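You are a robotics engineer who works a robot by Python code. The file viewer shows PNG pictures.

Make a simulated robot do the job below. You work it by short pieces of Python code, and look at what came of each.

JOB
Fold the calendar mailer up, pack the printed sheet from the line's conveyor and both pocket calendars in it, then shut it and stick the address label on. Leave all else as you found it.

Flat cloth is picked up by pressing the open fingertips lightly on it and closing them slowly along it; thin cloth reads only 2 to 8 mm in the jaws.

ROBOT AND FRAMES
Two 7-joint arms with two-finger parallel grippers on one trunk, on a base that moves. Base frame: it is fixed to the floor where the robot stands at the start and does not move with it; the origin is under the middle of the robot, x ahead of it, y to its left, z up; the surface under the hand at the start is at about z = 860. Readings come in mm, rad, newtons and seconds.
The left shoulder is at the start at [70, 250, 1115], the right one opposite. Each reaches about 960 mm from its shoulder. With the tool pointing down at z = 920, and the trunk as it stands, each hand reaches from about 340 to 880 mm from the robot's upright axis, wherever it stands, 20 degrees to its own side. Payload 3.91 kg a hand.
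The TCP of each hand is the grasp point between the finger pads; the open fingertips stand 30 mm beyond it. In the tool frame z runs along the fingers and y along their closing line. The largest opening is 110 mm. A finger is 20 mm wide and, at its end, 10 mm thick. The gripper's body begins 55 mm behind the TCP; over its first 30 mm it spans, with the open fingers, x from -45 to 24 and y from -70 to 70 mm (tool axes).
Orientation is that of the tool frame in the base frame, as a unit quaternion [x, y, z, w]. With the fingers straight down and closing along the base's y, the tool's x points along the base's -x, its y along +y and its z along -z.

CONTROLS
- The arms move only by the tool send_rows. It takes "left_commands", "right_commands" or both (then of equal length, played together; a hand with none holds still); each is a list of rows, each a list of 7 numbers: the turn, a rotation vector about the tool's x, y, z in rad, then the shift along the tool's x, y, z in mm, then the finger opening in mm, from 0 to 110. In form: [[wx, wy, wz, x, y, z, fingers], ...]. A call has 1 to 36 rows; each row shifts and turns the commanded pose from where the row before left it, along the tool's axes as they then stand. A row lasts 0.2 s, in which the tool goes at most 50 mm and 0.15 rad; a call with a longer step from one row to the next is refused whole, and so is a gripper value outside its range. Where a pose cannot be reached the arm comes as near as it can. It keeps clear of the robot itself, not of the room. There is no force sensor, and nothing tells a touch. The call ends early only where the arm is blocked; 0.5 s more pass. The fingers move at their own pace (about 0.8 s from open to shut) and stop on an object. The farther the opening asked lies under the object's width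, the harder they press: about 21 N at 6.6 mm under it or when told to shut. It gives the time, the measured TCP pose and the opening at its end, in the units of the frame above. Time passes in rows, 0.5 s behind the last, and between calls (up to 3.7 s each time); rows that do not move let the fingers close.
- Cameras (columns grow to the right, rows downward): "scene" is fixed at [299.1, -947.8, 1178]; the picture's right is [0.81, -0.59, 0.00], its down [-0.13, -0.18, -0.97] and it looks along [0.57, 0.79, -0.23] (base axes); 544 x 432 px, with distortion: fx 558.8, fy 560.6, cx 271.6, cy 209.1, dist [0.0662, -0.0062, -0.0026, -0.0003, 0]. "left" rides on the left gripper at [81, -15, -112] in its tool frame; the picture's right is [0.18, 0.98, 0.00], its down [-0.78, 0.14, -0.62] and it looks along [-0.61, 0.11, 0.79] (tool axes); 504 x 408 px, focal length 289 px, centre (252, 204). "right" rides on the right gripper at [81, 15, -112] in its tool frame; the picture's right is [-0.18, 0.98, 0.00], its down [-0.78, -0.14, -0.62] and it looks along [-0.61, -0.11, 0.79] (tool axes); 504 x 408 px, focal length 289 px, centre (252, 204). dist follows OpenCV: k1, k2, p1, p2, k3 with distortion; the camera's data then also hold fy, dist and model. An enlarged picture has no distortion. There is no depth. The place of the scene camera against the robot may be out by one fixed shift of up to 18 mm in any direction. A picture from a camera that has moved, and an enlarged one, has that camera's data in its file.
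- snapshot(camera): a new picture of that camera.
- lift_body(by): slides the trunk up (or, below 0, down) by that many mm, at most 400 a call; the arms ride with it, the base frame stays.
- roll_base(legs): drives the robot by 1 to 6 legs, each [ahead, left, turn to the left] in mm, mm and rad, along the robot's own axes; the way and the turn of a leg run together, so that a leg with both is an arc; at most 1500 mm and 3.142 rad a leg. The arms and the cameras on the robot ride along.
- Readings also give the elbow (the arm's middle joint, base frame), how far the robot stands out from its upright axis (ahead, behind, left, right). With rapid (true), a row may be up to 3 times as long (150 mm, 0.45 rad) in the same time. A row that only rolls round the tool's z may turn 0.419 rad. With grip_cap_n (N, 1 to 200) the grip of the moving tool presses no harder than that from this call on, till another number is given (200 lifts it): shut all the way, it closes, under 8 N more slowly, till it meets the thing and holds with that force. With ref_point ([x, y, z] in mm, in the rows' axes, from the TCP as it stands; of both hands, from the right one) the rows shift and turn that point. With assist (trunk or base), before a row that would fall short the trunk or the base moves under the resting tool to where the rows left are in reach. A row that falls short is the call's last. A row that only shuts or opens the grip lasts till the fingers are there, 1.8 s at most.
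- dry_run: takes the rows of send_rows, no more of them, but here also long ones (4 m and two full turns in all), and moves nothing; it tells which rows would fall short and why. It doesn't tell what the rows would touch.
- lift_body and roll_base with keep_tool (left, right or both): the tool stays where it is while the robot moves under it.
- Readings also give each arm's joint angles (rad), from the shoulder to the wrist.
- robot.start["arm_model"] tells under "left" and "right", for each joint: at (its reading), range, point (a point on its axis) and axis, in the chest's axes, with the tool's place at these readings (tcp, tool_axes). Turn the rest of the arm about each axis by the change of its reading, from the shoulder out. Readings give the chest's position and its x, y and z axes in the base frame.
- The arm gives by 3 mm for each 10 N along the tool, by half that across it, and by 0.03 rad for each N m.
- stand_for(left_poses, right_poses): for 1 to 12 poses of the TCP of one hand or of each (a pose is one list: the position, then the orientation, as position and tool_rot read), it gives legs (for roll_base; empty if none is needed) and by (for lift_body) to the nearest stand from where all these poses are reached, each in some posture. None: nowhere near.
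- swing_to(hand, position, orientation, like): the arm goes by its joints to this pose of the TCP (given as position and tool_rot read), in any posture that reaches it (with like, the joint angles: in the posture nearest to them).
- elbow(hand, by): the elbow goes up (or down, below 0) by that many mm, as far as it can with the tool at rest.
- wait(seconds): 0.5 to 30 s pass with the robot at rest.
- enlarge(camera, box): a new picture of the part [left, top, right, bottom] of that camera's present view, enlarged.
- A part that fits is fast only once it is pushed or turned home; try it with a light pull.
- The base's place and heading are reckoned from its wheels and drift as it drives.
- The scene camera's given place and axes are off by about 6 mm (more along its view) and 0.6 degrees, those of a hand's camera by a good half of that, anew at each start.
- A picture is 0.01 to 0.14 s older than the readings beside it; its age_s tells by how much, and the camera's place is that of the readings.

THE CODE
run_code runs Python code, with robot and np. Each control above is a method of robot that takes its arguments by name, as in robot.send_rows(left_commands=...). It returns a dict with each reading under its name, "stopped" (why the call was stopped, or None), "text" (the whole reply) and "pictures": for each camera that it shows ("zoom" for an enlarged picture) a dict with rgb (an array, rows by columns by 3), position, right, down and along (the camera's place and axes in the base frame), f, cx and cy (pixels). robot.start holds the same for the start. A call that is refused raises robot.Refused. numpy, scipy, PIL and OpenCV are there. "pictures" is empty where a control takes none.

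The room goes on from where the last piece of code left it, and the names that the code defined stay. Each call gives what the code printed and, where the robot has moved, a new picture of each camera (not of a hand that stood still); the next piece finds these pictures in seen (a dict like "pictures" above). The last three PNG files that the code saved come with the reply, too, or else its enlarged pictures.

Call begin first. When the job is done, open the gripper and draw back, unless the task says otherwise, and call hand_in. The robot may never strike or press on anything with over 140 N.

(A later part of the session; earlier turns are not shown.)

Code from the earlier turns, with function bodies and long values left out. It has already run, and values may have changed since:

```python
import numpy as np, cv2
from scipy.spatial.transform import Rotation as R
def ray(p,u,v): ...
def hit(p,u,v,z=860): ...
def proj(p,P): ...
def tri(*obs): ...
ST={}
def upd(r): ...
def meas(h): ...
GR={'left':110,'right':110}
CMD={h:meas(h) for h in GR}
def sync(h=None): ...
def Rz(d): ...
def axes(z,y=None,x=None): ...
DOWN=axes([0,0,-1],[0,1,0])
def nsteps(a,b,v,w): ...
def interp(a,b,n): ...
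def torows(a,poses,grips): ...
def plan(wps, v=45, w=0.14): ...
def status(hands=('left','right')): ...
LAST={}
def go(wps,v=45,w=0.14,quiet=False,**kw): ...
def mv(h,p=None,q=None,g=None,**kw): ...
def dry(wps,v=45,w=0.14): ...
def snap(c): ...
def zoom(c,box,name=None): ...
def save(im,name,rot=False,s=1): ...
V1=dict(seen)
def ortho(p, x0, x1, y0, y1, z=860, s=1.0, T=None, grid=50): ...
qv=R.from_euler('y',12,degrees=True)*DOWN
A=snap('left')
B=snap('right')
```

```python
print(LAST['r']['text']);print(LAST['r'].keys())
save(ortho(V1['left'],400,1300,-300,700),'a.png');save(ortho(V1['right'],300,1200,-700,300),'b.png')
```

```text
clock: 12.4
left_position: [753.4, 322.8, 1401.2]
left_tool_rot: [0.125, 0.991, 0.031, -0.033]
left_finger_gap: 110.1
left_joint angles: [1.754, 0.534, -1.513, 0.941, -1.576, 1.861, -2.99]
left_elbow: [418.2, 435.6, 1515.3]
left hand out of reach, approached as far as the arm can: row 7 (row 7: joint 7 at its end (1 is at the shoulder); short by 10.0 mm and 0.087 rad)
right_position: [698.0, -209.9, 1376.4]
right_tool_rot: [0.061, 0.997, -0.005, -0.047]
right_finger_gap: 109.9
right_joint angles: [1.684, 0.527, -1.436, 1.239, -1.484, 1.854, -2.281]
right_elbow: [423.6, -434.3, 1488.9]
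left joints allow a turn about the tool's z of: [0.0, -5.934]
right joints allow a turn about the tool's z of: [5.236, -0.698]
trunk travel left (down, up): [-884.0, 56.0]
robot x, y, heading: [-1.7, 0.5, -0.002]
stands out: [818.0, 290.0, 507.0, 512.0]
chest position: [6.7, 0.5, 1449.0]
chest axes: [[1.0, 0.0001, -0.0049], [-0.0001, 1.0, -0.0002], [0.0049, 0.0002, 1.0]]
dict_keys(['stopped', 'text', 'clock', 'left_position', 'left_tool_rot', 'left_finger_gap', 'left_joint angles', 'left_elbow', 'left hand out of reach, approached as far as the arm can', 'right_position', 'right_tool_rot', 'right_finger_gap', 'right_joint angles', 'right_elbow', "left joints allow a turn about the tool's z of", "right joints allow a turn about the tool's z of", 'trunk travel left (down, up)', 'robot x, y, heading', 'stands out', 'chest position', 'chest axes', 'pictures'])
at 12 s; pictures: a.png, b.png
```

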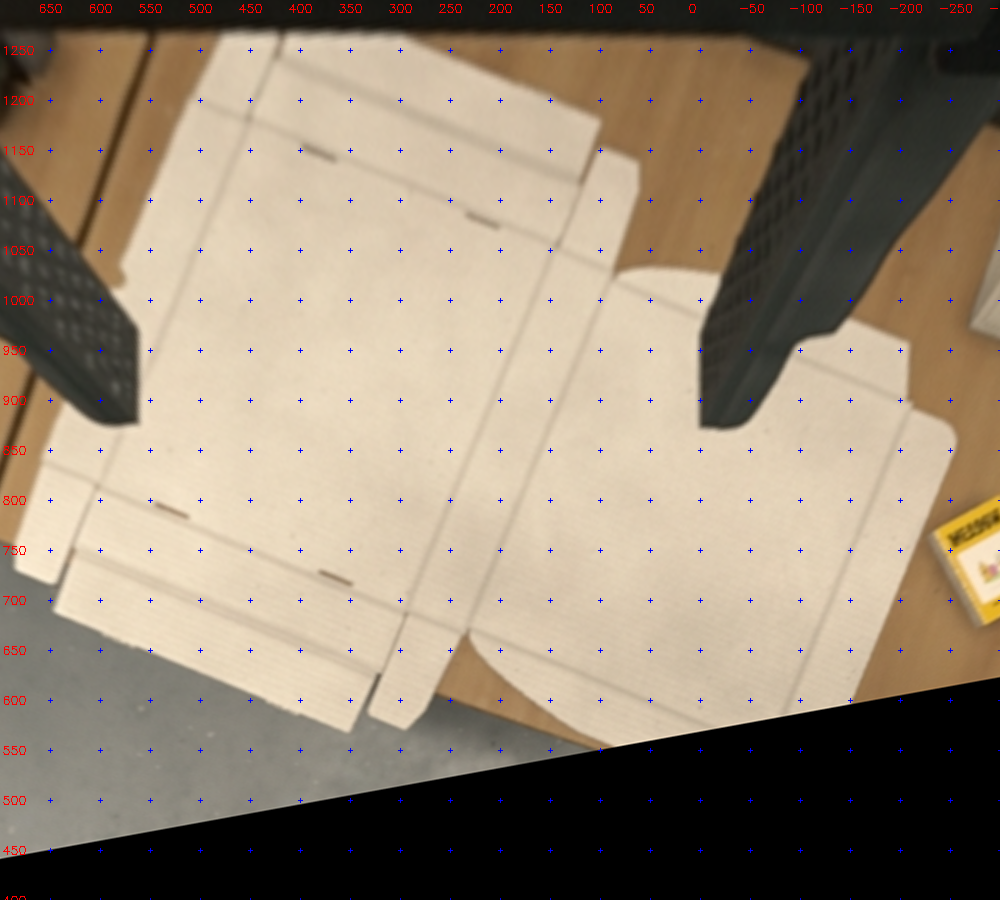

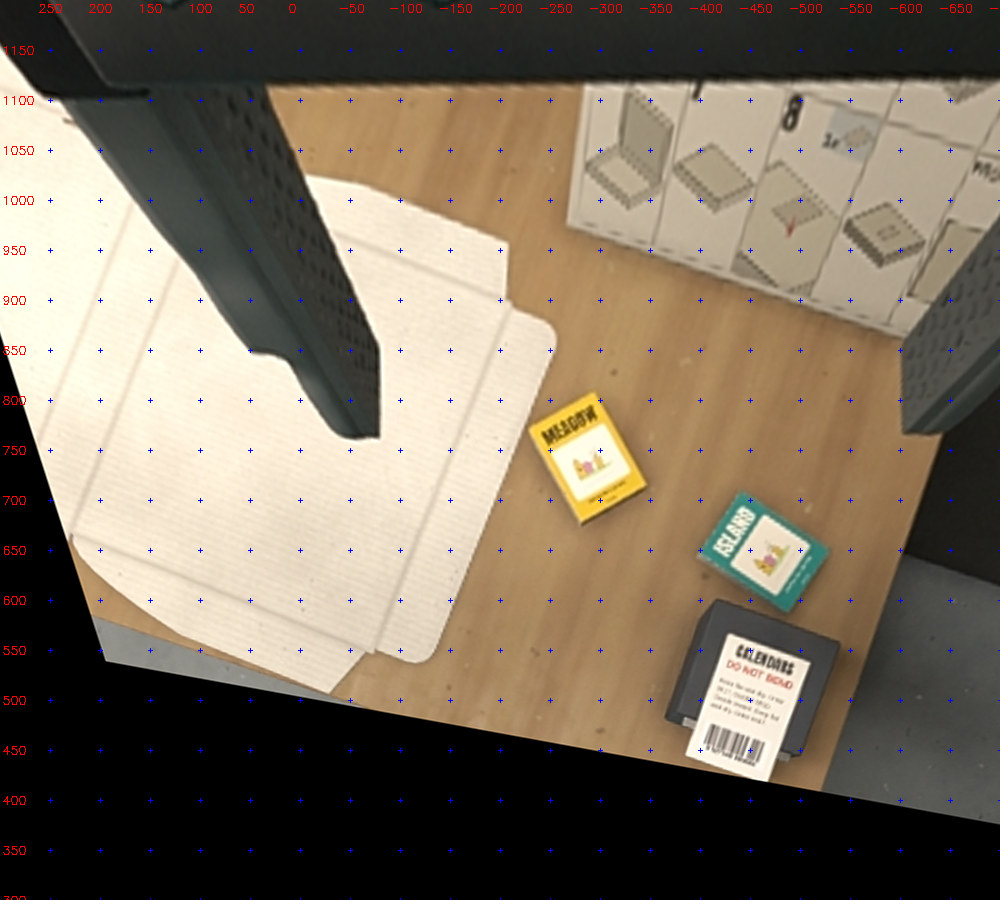

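```python
sync()
def go(wps,v=45,w=0.14,quiet=False,**kw):
    hands,P,G=plan(wps,v,w)
    N=len(P[hands[0]])
    for i in range(0,N,36):
        a={h+'_commands':torows(CMD[h],P[h][i:i+36],G[h][i:i+36]) for h in hands}
        r=upd(robot.send_rows(**a,**kw));LAST['r']=r
        for h in hands: CMD[h]=P[h][i:i+36][-1];GR[h]=G[h][i:i+36][-1]
        extra=[k for k in r if k not in robot.start and 'joints allow' not in k]
        for k in extra: print('NOTE',k,r[k])
        if r['stopped'] or any('out of reach' in k for k in r):
            print('STOPPED',r['stopped']);status(hands)
            for h in hands: sync(h)
            raise RuntimeError('stopped')
    if not quiet: status(hands)
    return r
go([{'right':([520,-250,1400],DOWN),'left':([560,250,1400],DOWN)}])
TH=-20.0
def base(): return np.array(ST['robot x, y, heading'],float)
def drive(x,y,hd,**kw):
    b=base();d=Rz(-np.degrees(b[2])).apply([x-b[0],y-b[1],0])
    dh=np.radians(hd)-b[2]
    legs=[]
    if np.hypot(d[0],d[1])>1: legs.append([float(d[0]),float(d[1]),0.0])
    if abs(dh)>0.002: legs.append([0.0,0.0,float(dh)])
    r=upd(robot.roll_base(legs=legs,**kw));LAST['r']=r;sync()
    print('base',base(),r['stopped'],[(k,r[k]) for k in r if k not in robot.start])
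drive(0,0,TH)
p=Rz(TH).apply([0,700,0]);drive(p[0],p[1],TH)
status()
```

```text
left pos [ 558.9  248.6 1400.3] err [-1.1 -1.4  0.3] rerr [-0.2  0.3 -0. ] gap 110.1 q [1.801, 0.86, -1.487, 1.817, -1.356, 1.78, -2.155]
right pos [ 519.2 -250.8 1401.9] err [-0.8 -0.8  1.9] rerr [ 0. -0.  0.] gap 109.9 q [1.787, 0.918, -1.442, 1.95, -1.335, 1.798, -2.075]
base [ 3.2    2.2   -0.362] None []
base [240.4   655.8    -0.345] None []
left pos [ 851.8  701.8 1400.4] err [0. 0. 0.] rerr [0. 0. 0.] gap 110.1 q [1.801, 0.86, -1.487, 1.817, -1.356, 1.78, -2.155]
right pos [ 644.4  245.7 1401.8] err [0. 0. 0.] rerr [0. 0. 0.] gap 109.9 q [1.787, 0.918, -1.442, 1.95, -1.335, 1.798, -2.075]
at 21 s; pictures: scene, right, left
```

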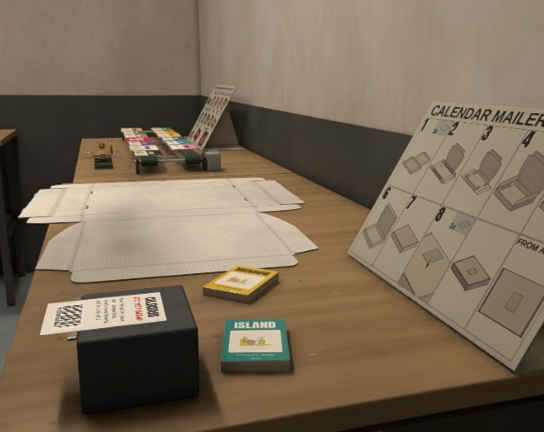

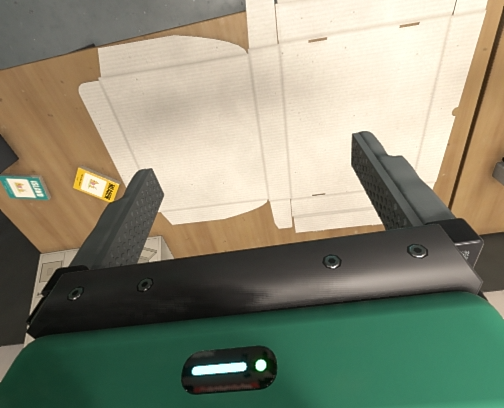

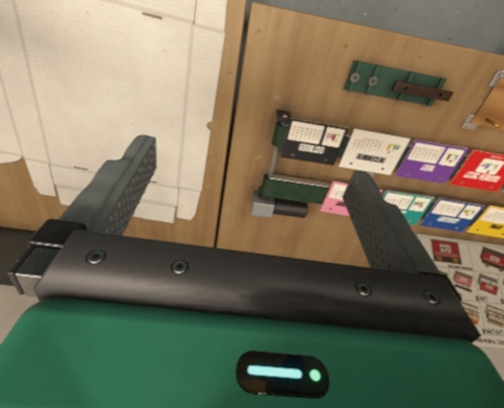

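```python
V2=dict(seen)
p=Rz(TH).apply([0,1600,0]);drive(p[0],p[1],TH)
A=snap('left');B=snap('right')
save(A,'a.png',True,2);save(B,'b.png',True,2)
```

```text
base [ 553.2   1495.1     -0.335] None []
at 26 s; pictures: scene, right, left, a.png, b.png
```

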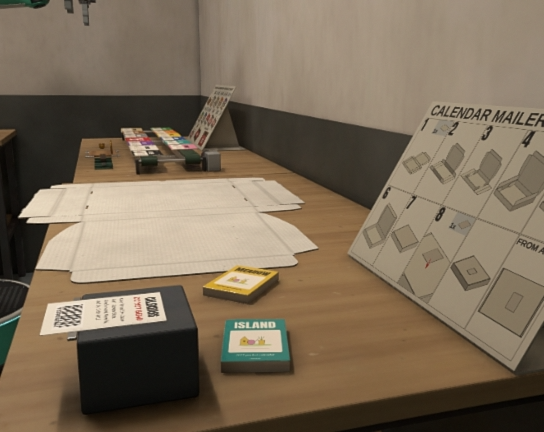

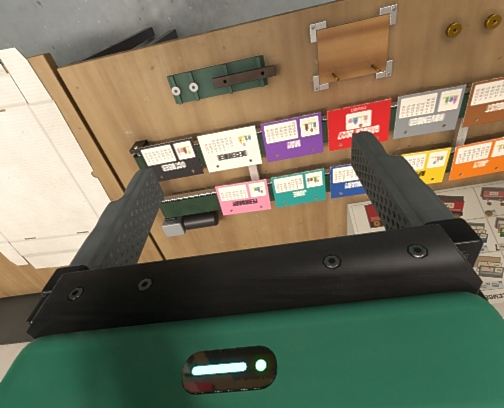

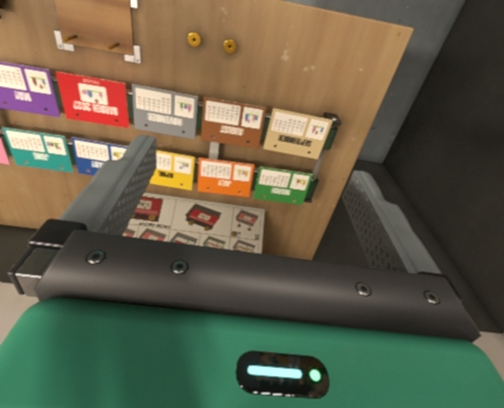

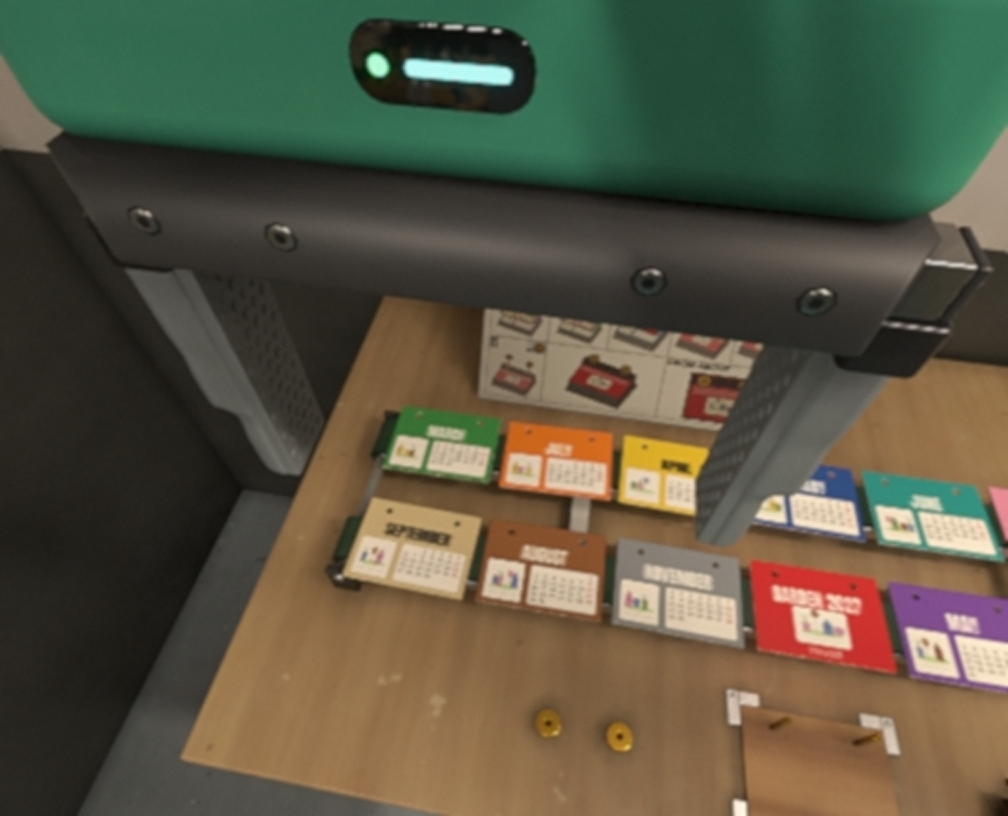

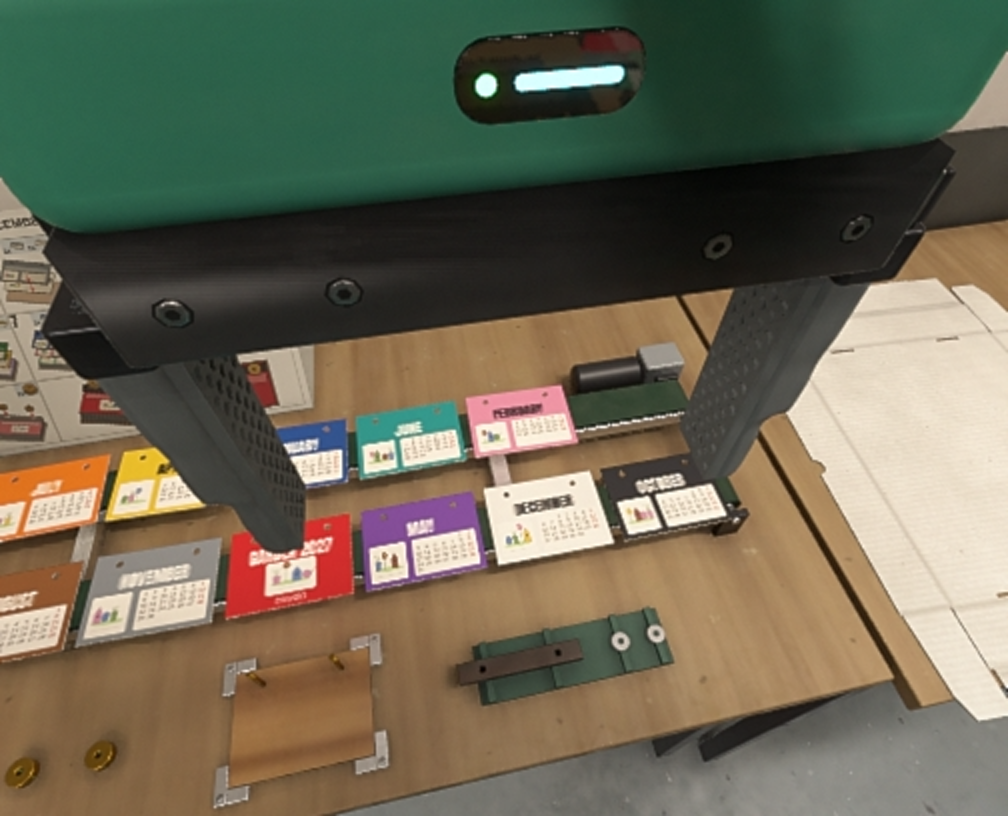

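```python
V3={'left':A,'right':B}
def T(u,v,z=0): return Rz(TH).apply([u,v,z])
def Ti(P): return Rz(-TH).apply(P)
go([{'right':(T(640,1560,1300),Rz(TH+25)*R.from_euler('y',-28,degrees=True)*DOWN),'left':(T(520,2000,1400),Rz(TH+20)*DOWN)}])
B=snap('right');save(B,'b.png',True,2)
```

```text
left pos [1174.8 1701.  1396.6] err [ 2.1 -0.5 -3.4] rerr [ 0.1  0.1 -0. ] gap 110.1 q [1.785, 1.199, -1.461, 1.888, -1.398, 1.836, -2.082]
right pos [1138.8 1245.6 1297.1] err [ 3.8 -1.4 -2.9] rerr [ 0.1  0.1 -0. ] gap 109.9 q [1.583, 0.518, -1.545, 1.812, -1.937, 1.286, -2.227]
at 29 s; pictures: scene, right, left, b.png
```

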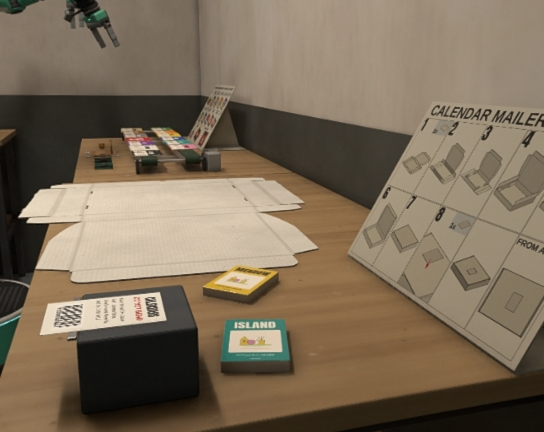

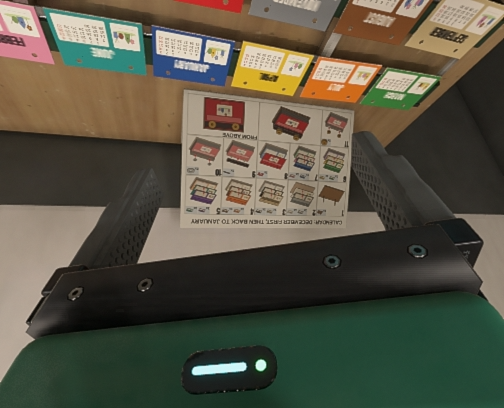

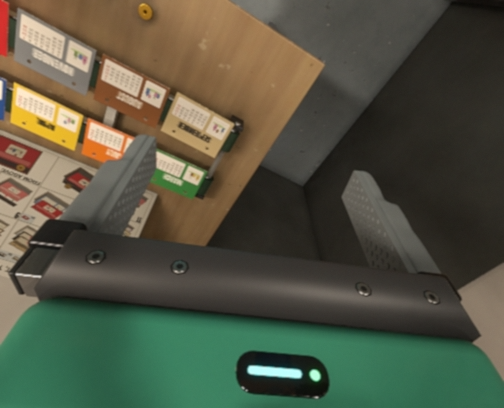

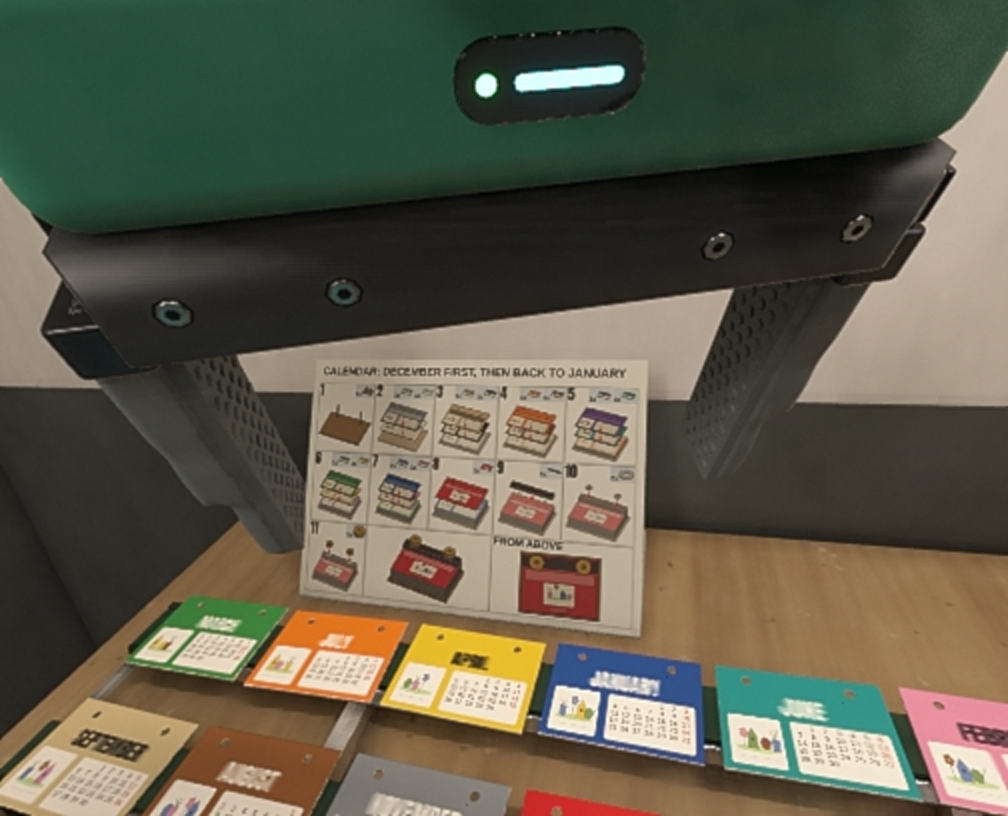

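```python
tilt=R.from_euler('y',-50,degrees=True)*DOWN
go([{'right':(T(450,1200,1450),Rz(TH-40)*tilt),'left':(T(450,2000,1450),Rz(TH+40)*tilt)}],quiet=True)
go([{'right':(T(200,950,1450),Rz(TH-100)*tilt),'left':(T(200,2250,1450),Rz(TH+100)*tilt)}])
A=snap('left');B=snap('right')
save(np.vstack([A['rgb'][::-1,::-1][150:],B['rgb'][::-1,::-1][150:]]),'a.png',s=2)
```

```text
NOTE right hand out of reach, approached as far as the arm can row 2 (row 2: joint 4, 6 at its end (1 is at the shoulder); short by 23.0 mm and 0.07 rad)
STOPPED None
left pos [1072.3 1803.1 1447.3] err [ 114.8 -242.8   -2.7] rerr [ -0.   -0.  -44.9] gap 110.1 q [2.808, 1.459, -2.337, 2.515, -2.005, 2.014, -1.429]
right pos [ 776.1  943.8 1447.1] err [263.2 119.5  -2.9] rerr [ 0.3  0.2 48.9] gap 109.9 q [2.496, 1.452, -2.019, 2.513, -2.007, 2.007, -1.454]
Traceback (most recent call last):
  File "code14", line 3, in <module>
    go([{'right':(T(200,950,1450),Rz(TH-100)*tilt),'left':(T(200,2250,1450),Rz(TH+100)*tilt)}])
    ~~^^^^^^^^^^^^^^^^^^^^^^^^^^^^^^^^^^^^^^^^^^^^^^^^^^^^^^^^^^^^^^^^^^^^^^^^^^^^^^^^^^^^^^^^^
  File "code11", line 14, in go
    raise RuntimeError('stopped')
RuntimeError: stopped
at 34 s; pictures: scene, right, left
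```

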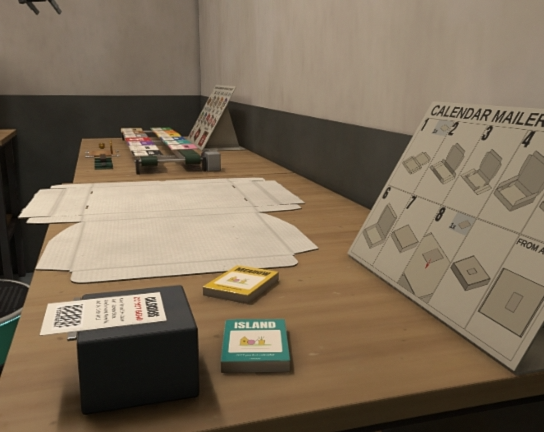

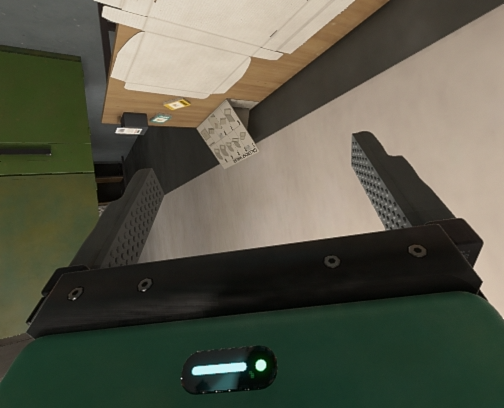

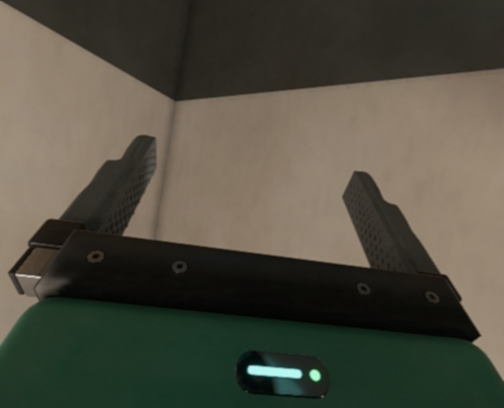

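```python
tilt=R.from_euler('y',-32,degrees=True)*DOWN
go([{'right':(T(380,900,1500),Rz(TH-75)*tilt),'left':(T(380,2250,1500),Rz(TH+75)*tilt)}],quiet=True)
A=snap('left');B=snap('right')
save(np.vstack([A['rgb'][::-1,::-1][150:],B['rgb'][::-1,::-1][150:]]),'a.png',s=2)
go([{'right':(T(100,850,1500),Rz(TH-120)*tilt),'left':(T(100,2300,1500),Rz(TH+120)*tilt)}])
A=snap('left');B=snap('right')
save(np.vstack([A['rgb'][::-1,::-1][150:],B['rgb'][::-1,::-1][150:]]),'b.png',s=2)
```

```text
NOTE left hand out of reach, approached as far as the arm can row 1 (row 1: joint 1, 4, 6 at its end (1 is at the shoulder); short by 23.0 mm and 0.052 rad)
NOTE right hand out of reach, approached as far as the arm can row 1 (row 1: joint 1, 6 at its end (1 is at the shoulder); short by 6.0 mm and 0.017 rad)
STOPPED None
left pos [1075.7 1811.8 1450.3] err [ -50.9 -172.5  -49.7] rerr [ 12.1 -12.3 -18.7] gap 110.1 q [2.927, 1.491, -2.457, 2.503, -2.016, 2.014, -1.452]
right pos [ 762.5  909.1 1455.7] err [ 97.6 193.3 -44.3] rerr [-15.1  -1.7  20.1] gap 109.9 q [2.569, 1.548, -2.061, 2.452, -2.026, 2.023, -1.555]
Traceback (most recent call last):
  File "code15", line 2, in <module>
    go([{'right':(T(380,900,1500),Rz(TH-75)*tilt),'left':(T(380,2250,1500),Rz(TH+75)*tilt)}],quiet=True)
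    ~~^^^^^^^^^^^^^^^^^^^^^^^^^^^^^^^^^^^^^^^^^^^^^^^^^^^^^^^^^^^^^^^^^^^^^^^^^^^^^^^^^^^^^^^^^^^^^^^^^^
  File "code11", line 14, in go
    raise RuntimeError('stopped')
RuntimeError: stopped
at 35 s; pictures: scene, right, left
```

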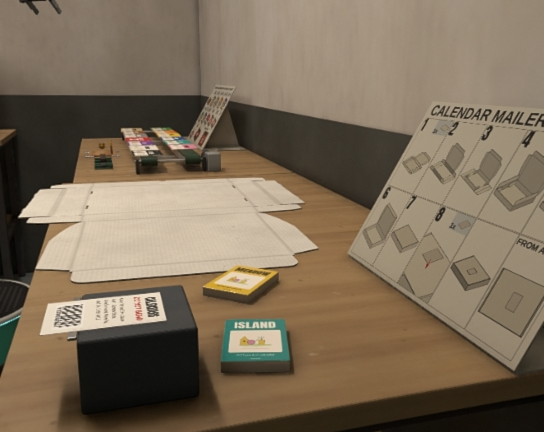

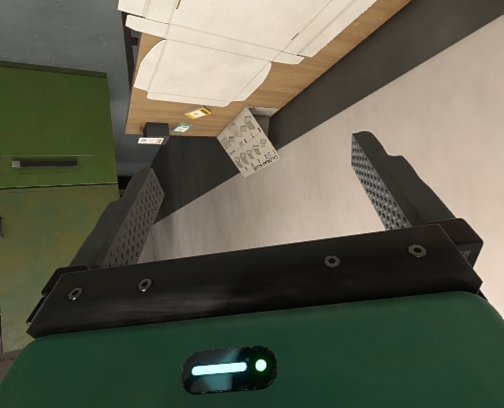

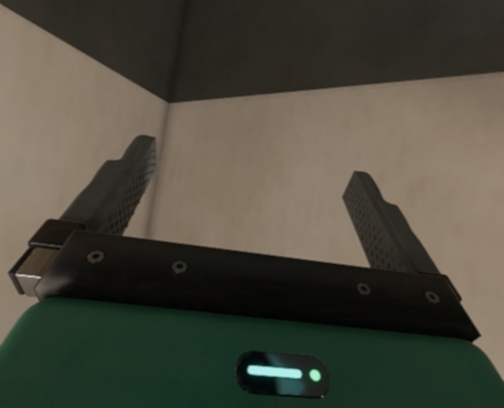

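```python
tilt=R.from_euler('y',-32,degrees=True)*DOWN
go([{'right':(T(640,1250,1450),Rz(TH-15)*tilt),'left':(T(640,1950,1450),Rz(TH+15)*tilt)}])
b0=base()
ims=[]
for hd in (-100,-175,-250):
    drive(b0[0],b0[1],hd+TH if False else hd) if False else None
    r=upd(robot.roll_base(legs=[[0,0,-1.4]]));sync();print(base(),r['stopped'])
    A=snap('left');B=snap('right')
    ims.append(np.hstack([A['rgb'][::-1,::-1][150:],B['rgb'][::-1,::-1][150:]]))
    if r['stopped']: break
save(np.vstack(ims),'a.png',s=1.3)
```

```text
left pos [1268.8 1614.1 1448.7] err [ 0.5  0.6 -1.3] rerr [-0.1 -0.1 -0. ] gap 110.1 q [2.307, 0.967, -2.103, 1.857, -1.662, 1.283, -2.035]
right pos [1029.9  957.6 1447.5] err [ 1.   1.9 -2.5] rerr [0.1 0.1 0.2] gap 109.9 q [2.257, 0.997, -2.026, 1.871, -1.689, 1.335, -2.026]
[ 555.4   1498.3     -1.763] None
[ 556.3   1495.7      3.081] None
[ 554.9   1497.6      1.668] None
at 49 s; pictures: scene, right, left, a.png
```

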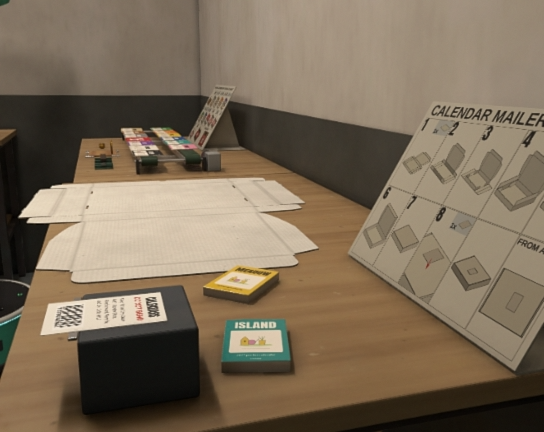

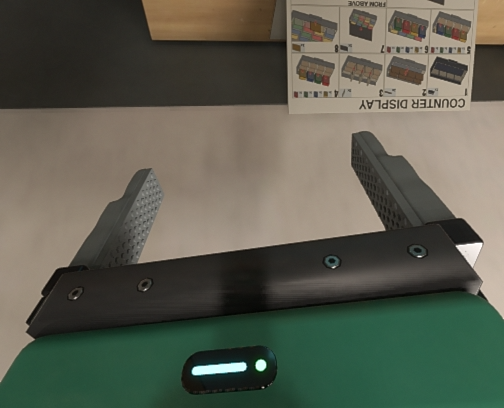

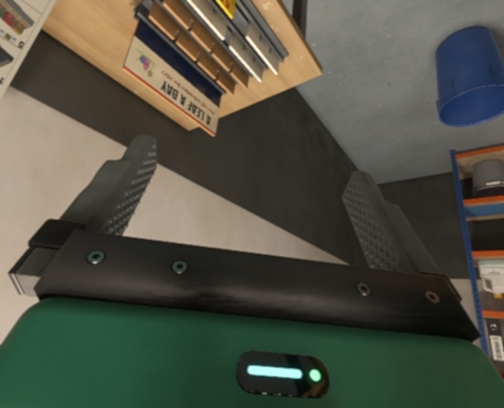

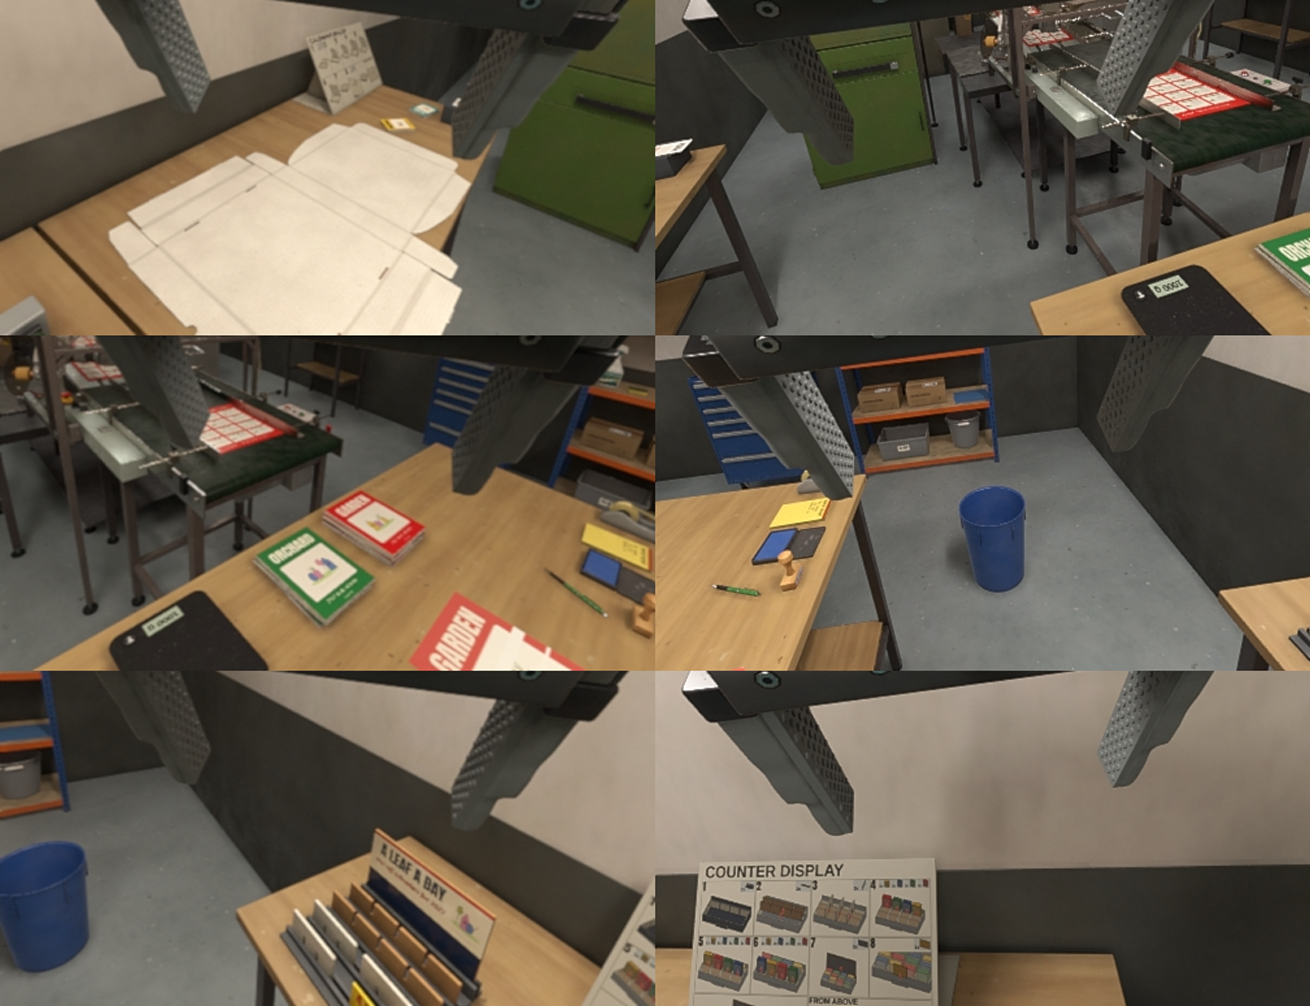

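```python
r=upd(robot.roll_base(legs=[[0,0,2.45]]));sync();print(base(),r['stopped'])
A=snap('left');B=snap('right');V4={'left':A,'right':B}
save(A,'a.png',True,2);save(B,'b.png',True,2)
```

```text
[ 553.2   1497.3     -2.089] None
at 55 s; pictures: scene, right, left, a.png, b.png
```

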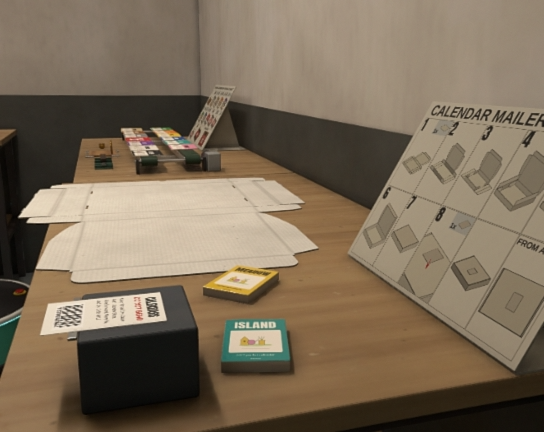

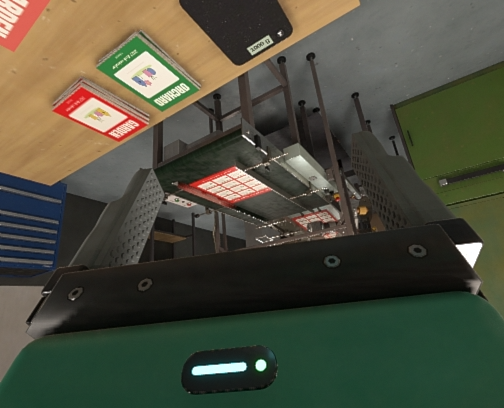

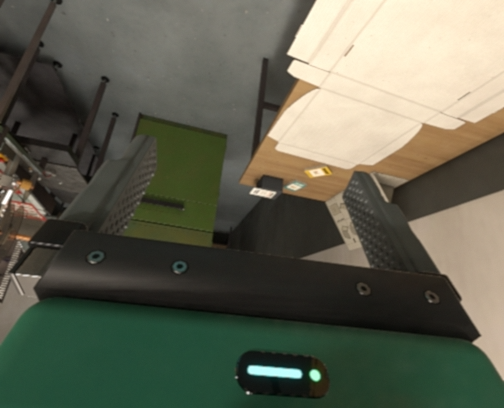

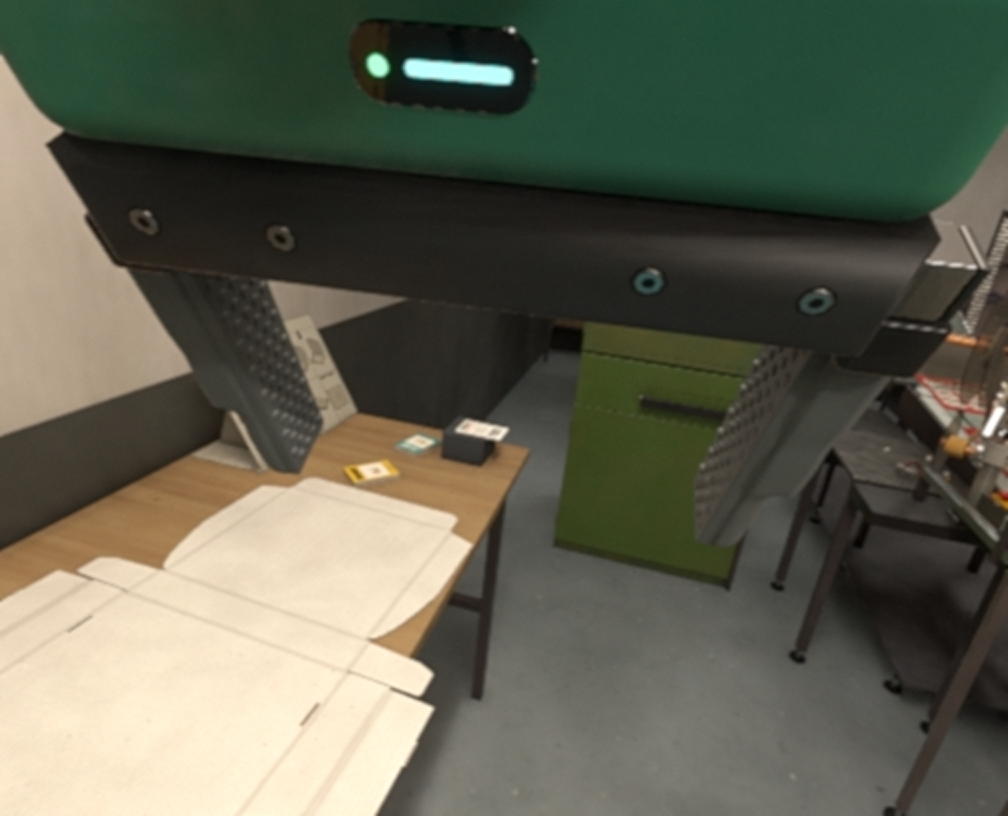

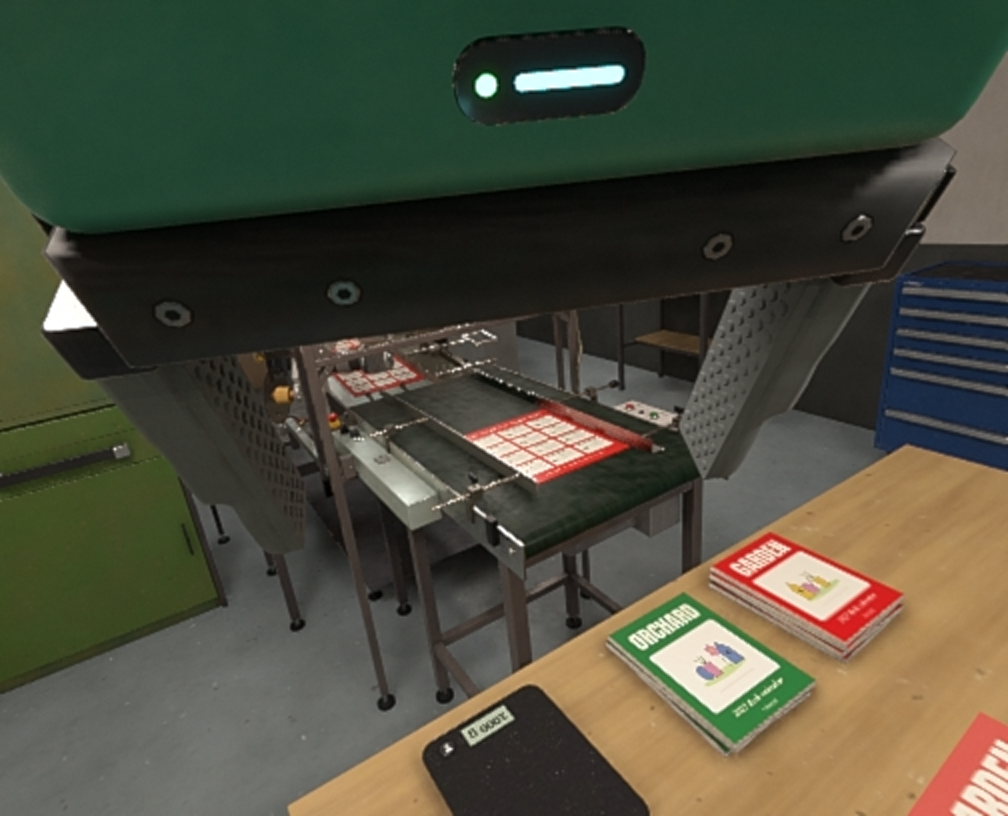

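```python
Z=zoom('right',[140,110,360,250]);save(Z,'a.png',True,2)
def rp(u,v,s=2): return (504-u/s,408-v/s)
for n,uv,z in [('leg1',(385,705),0),('leg2',(445,695),0),('leg3',(573,624),0),('leg4',(297,626),0),('leg5',(403,608),0),('cab',(224,603),0),('deskc1',(288,808),860),('deskc2',(908,446),860),('belt1',(525,555),860),('belt2',(698,470),860),('sheet',(538,481),860),('sheet',(632,447),860),('sheet',(545,410),860),('sheet',(465,437),860)]:
    print(n,Ti(hit(B,*rp(*uv),z)))
for n,uv,z in [('cab',(556,546),0),('cab',(728,588),0),('tleg',(478,697),0),('tcorner',(530,451),860),('leg',(797,657),0),('leg',(778,586),0)]:
    print(n,Ti(hit(A,*rp(*uv),z)))
print(Ti([*base()[:2],0]))
```

```text
leg1 [-708.894 -315.601    0.   ]
leg2 [-881.644 -228.766   -0.   ]
leg3 [-1408.171  -217.085     0.   ]
leg4 [-576.946 -888.542    0.   ]
leg5 [-948.875 -712.659    0.   ]
cab [ -363.766 -1240.98      0.   ]
deskc1 [-369.961  585.884  860.   ]
deskc2 [-1793.254   604.449   860.   ]
belt1 [-864.74   363.715  860.   ]
belt2 [-1360.795   357.386   860.   ]
sheet [-1058.175   144.101   860.   ]
sheet [-1344.612   163.244   860.   ]
sheet [-1350.702  -213.825   860.   ]
sheet [-1063.897  -213.114   860.   ]
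cab [  392.896 -1271.036     0.   ]
cab [ -368.663 -1236.925     0.   ]
tleg [ 498.408 -334.61     0.   ]
tcorner [ 433.304 -369.844  860.   ]
leg [-574.747 -890.913    0.   ]
leg [ -591.922 -1336.057     0.   ]
[   7.731 1596.207    0.   ]
at 55 s; pictures: a.png
```

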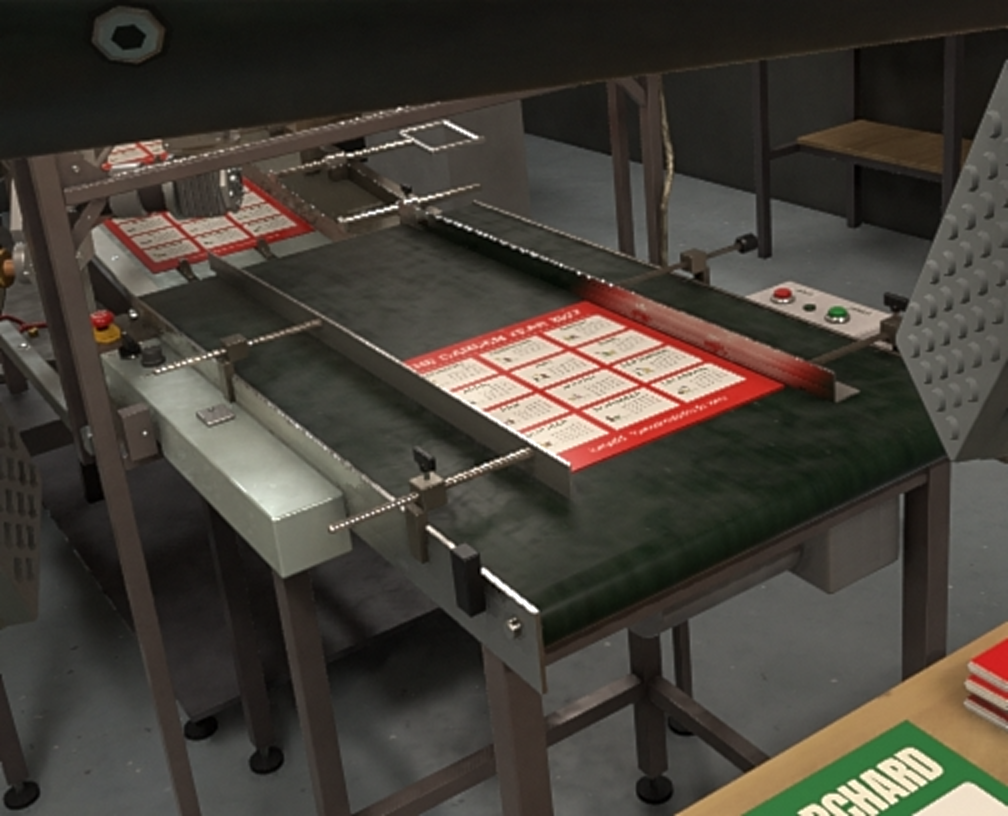

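```python
r=upd(robot.roll_base(legs=[[0,0,1.74]]));sync();print(base(),r['stopped'])
def BT(x,y,z):
    b=base();return np.array([b[0],b[1],0])+Rz(np.degrees(b[2])).apply([x,y,z])
def BR(): return Rz(np.degrees(base()[2]))
go([{'right':(BT(520,-220,1380),BR()*DOWN),'left':(BT(520,220,1380),BR()*DOWN)}])
p=T(40,620);drive(p[0],p[1],TH)
print(Ti([*base()[:2],0]),ST['stands out'])
```

```text
[ 553.2   1497.7     -0.271] None
left pos [1110.7 1570.1 1380.9] err [-2.4 -0.4  0.9] rerr [ 0.2 -0.   0. ] gap 110.1 q [2.217, 0.805, -2.028, 1.969, -1.162, 1.442, -2.105]
right pos [ 992.9 1147.6 1378.9] err [-2.4  1.1 -1.1] rerr [-0.2 -0.3 -0.1] gap 109.9 q [2.161, 0.824, -1.958, 1.97, -1.196, 1.48, -2.086]
base [254.6   588.6    -0.346] None []
[ 37.933 640.181   0.   ] [570.0, 290.0, 602.0, 615.0]
at 68 s; pictures: scene, right, left
```

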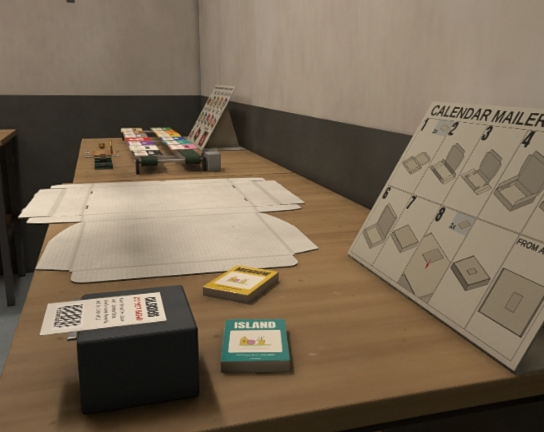

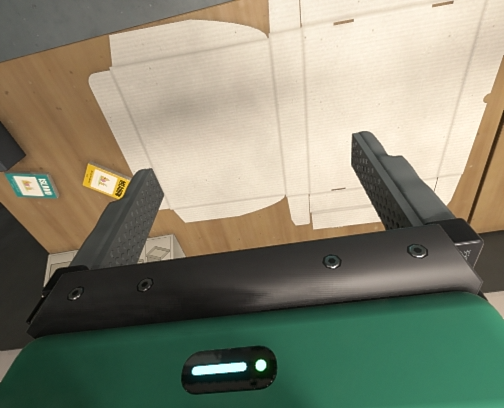

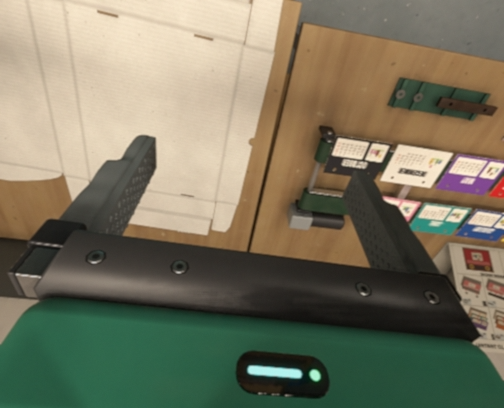

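```python
lib=r'''
import numpy as np, cv2
from PIL import Image
from scipy.spatial.transform import Rotation as R
from scipy.optimize import least_squares
def Ry(d): return R.from_euler('y',d,degrees=True)
def Rx(d): return R.from_euler('x',d,degrees=True)
def A3(*a): return np.array(a,float)
def toW(P): return WF['R'].apply(np.array(P,float))+WF['t']
def meas(h):
    return toW(ST[h+'_position']),WF['R']*R.from_quat(ST[h+'_tool_rot'])
def base():
    b=ST['robot x, y, heading'];p=toW([b[0],b[1],0])
    return np.array([p[0],p[1],(np.degrees(b[2])+WF['R'].as_euler('xyz',degrees=True)[2]+180)%360-180])
def BT(x,y,z):
    b=base();return np.array([b[0],b[1],0])+Rz(b[2]).apply([x,y,z])
def BR(): return Rz(base()[2])
def rigid(fn):
    # run a body move; keep the commanded poses riding with the body
    r=upd(fn());LAST['r']=r;sync()
    print('base',base().round(1),'chest z',ST['chest position'][2],r['stopped'],[(k,r[k]) for k in r if k not in robot.start and 'joints allow' not in k])
    return r
def drive(x,y,hd,**kw):
    b=base();d=Rz(-b[2]).apply([x-b[0],y-b[1],0]);dh=np.radians((hd-b[2]+180)%360-180)
    legs=[]
    if np.hypot(d[0],d[1])>1: legs.append([float(d[0]),float(d[1]),0.0])
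    if abs(dh)>0.01: legs.append([0.0,0.0,float(dh)])
    return rigid(lambda:robot.roll_base(legs=legs,**kw))
def lift(z,**kw): return rigid(lambda:robot.lift_body(by=float(z-ST['chest position'][2]),**kw))
def fixpic(p,c):
    p=dict(p);p['cam']=c
    p['position']=toW(p['position'])
    for k in('right','down','along'): p[k]=WF['R'].apply(np.array(p[k],float))
    p['raw']={k:p[k].copy() for k in('position','right','down','along')}
    if c in('left','right'): p['tool']=meas(c)
    return recal(p)
def recal(p,x=None):
    p=dict(p);c=p['cam'];x=CAL.get(c) if x is None else x
    if x is None: return p
    r=p['raw']
    if c=='scene': F=R.identity()
    else: F=p['tool'][1]
    p['position']=r['position']+F.apply(x[:3]);dR=R.from_rotvec(F.apply(x[3:6]))
    for k in('right','down','along'): p[k]=dR.apply(r[k])
    return p
def snap(c):
    r=robot.snapshot(camera=c);upd(r);return fixpic(r['pictures'][c],c)
def zoom(c,box,name=None):
    r=robot.enlarge(camera=c,box=[int(b) for b in box]);p=fixpic(r['pictures']['zoom'],c)
    if name: Image.fromarray(p['rgb']).save(name)
    return p
# ---- arm model
AM=robot.start['arm_model']
def chest():
    return toW(ST['chest position']),WF['R']*R.from_matrix(np.array(ST['chest axes']).T)
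def _rot(a,t):
    K=np.array([[0,-a[2],a[1]],[a[2],0,-a[0]],[-a[1],a[0],0]]);return np.eye(3)+np.sin(t)*K+(1-np.cos(t))*K@K
def fk(h,q,C=None):
    m=AM[h];C=C or chest();M=C[1].as_matrix();t=C[0].copy();pts=[];ax=[]
    for i in range(7):
        a=np.array(m['axis'][i]);a=a/np.linalg.norm(a);p=np.array(m['point'][i])
        pts.append(M@p+t);ax.append(M@a)
        Q=_rot(a,q[i]-m['at'][i]);t=t+M@(p-Q@p);M=M@Q
    return M@np.array(m['tcp'])+t,M@np.array(m['tool_axes']).T,np.array(pts),np.array(ax)
def ik(h,P,Q,q0=None,C=None,it=60,cen=0.0):
    C=C or chest();q=np.array(ST[h+'_joint angles'] if q0 is None else q0,float);rg=np.array(AM[h]['range']);Qm=Q.as_matrix()
    for k in range(it):
        p,M,pts,ax=fk(h,q,C)
        e=np.r_[(P-p)/300,R.from_matrix(Qm@M.T).as_rotvec()]
        if np.linalg.norm(e)<1e-3 and k>(8 if cen else 0): break
        J=np.vstack([np.cross(ax,p-pts).T/300,ax.T]);w=np.ones(7)
        for _ in range(3):
            Jw=J*w;Ji=Jw.T@np.linalg.inv(Jw@Jw.T+1e-3*np.eye(6));dq=w*(Ji@e)
            if cen: dq+=w*((np.eye(7)-Ji@Jw)@(-cen*((q-rg.mean(1))/(rg[:,1]-rg[:,0])*2)**5))
            bad=((q>=rg[:,1]-0.03)&(dq>0))|((q<=rg[:,0]+0.03)&(dq<0))
            if not bad.any(): break
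            w[bad]=0
        dq*=min(1,0.3/max(1e-9,np.abs(dq).max()));q=np.clip(q+dq,rg[:,0]+0.02,rg[:,1]-0.02)
    return q,np.linalg.norm(e[:3])*300,np.degrees(np.linalg.norm(e[3:]))
def status(hands=('left','right')):
    for h in hands:
        p,q=meas(h)
        print(h,'pos',p.round(1),'err',(p-CMD[h][0]).round(1),'rerr',np.degrees((q*CMD[h][1].inv()).as_rotvec()).round(1),'gap',ST[h+'_finger_gap'],'q',np.round(ST[h+'_joint angles'],2),'elb',toW(ST[h+'_elbow']).round(0))
'''
open('lib1.py','w').write(lib)
WF={'R':Rz(20),'t':np.zeros(3)};CAL={}
exec(lib);sync();status();print(base(),chest()[0])
for h in GR: print(fk(h,ST[h+'_joint angles'])[0]-meas(h)[0])
lift(1380)
status()
```

```text
left pos [ 553.5  860.1 1381.2] err [0. 0. 0.] rerr [0. 0. 0.] gap 110.1 q [ 2.22  0.8  -2.03  1.97 -1.16  1.44 -2.1 ] elb [ 341. 1165. 1610.]
right pos [ 556.9  421.  1379.2] err [0. 0. 0.] rerr [0. 0. 0.] gap 109.9 q [ 2.16  0.82 -1.96  1.97 -1.2   1.48 -2.09] elb [ 352.  113. 1598.]
[ 37.933 640.181   0.176] [  43.761  636.45  1445.4  ]
[-3.796 -0.846  3.741]
[-3.841 -1.096  3.769]
base [ 38.  640.4   0.2] chest z 1380.2 None []
left pos [ 551.3  864.3 1315.7] err [0. 0. 0.] rerr [0. 0. 0.] gap 110.1 q [ 2.22  0.8  -2.03  1.97 -1.16  1.44 -2.1 ] elb [ 343. 1168. 1551.]
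right pos [ 555.9  424.2 1315.2] err [0. 0. 0.] rerr [0. 0. 0.] gap 109.9 q [ 2.16  0.82 -1.96  1.97 -1.2   1.48 -2.09] elb [ 354.  111. 1533.]
at 69 s; pictures: scene, right, left
```

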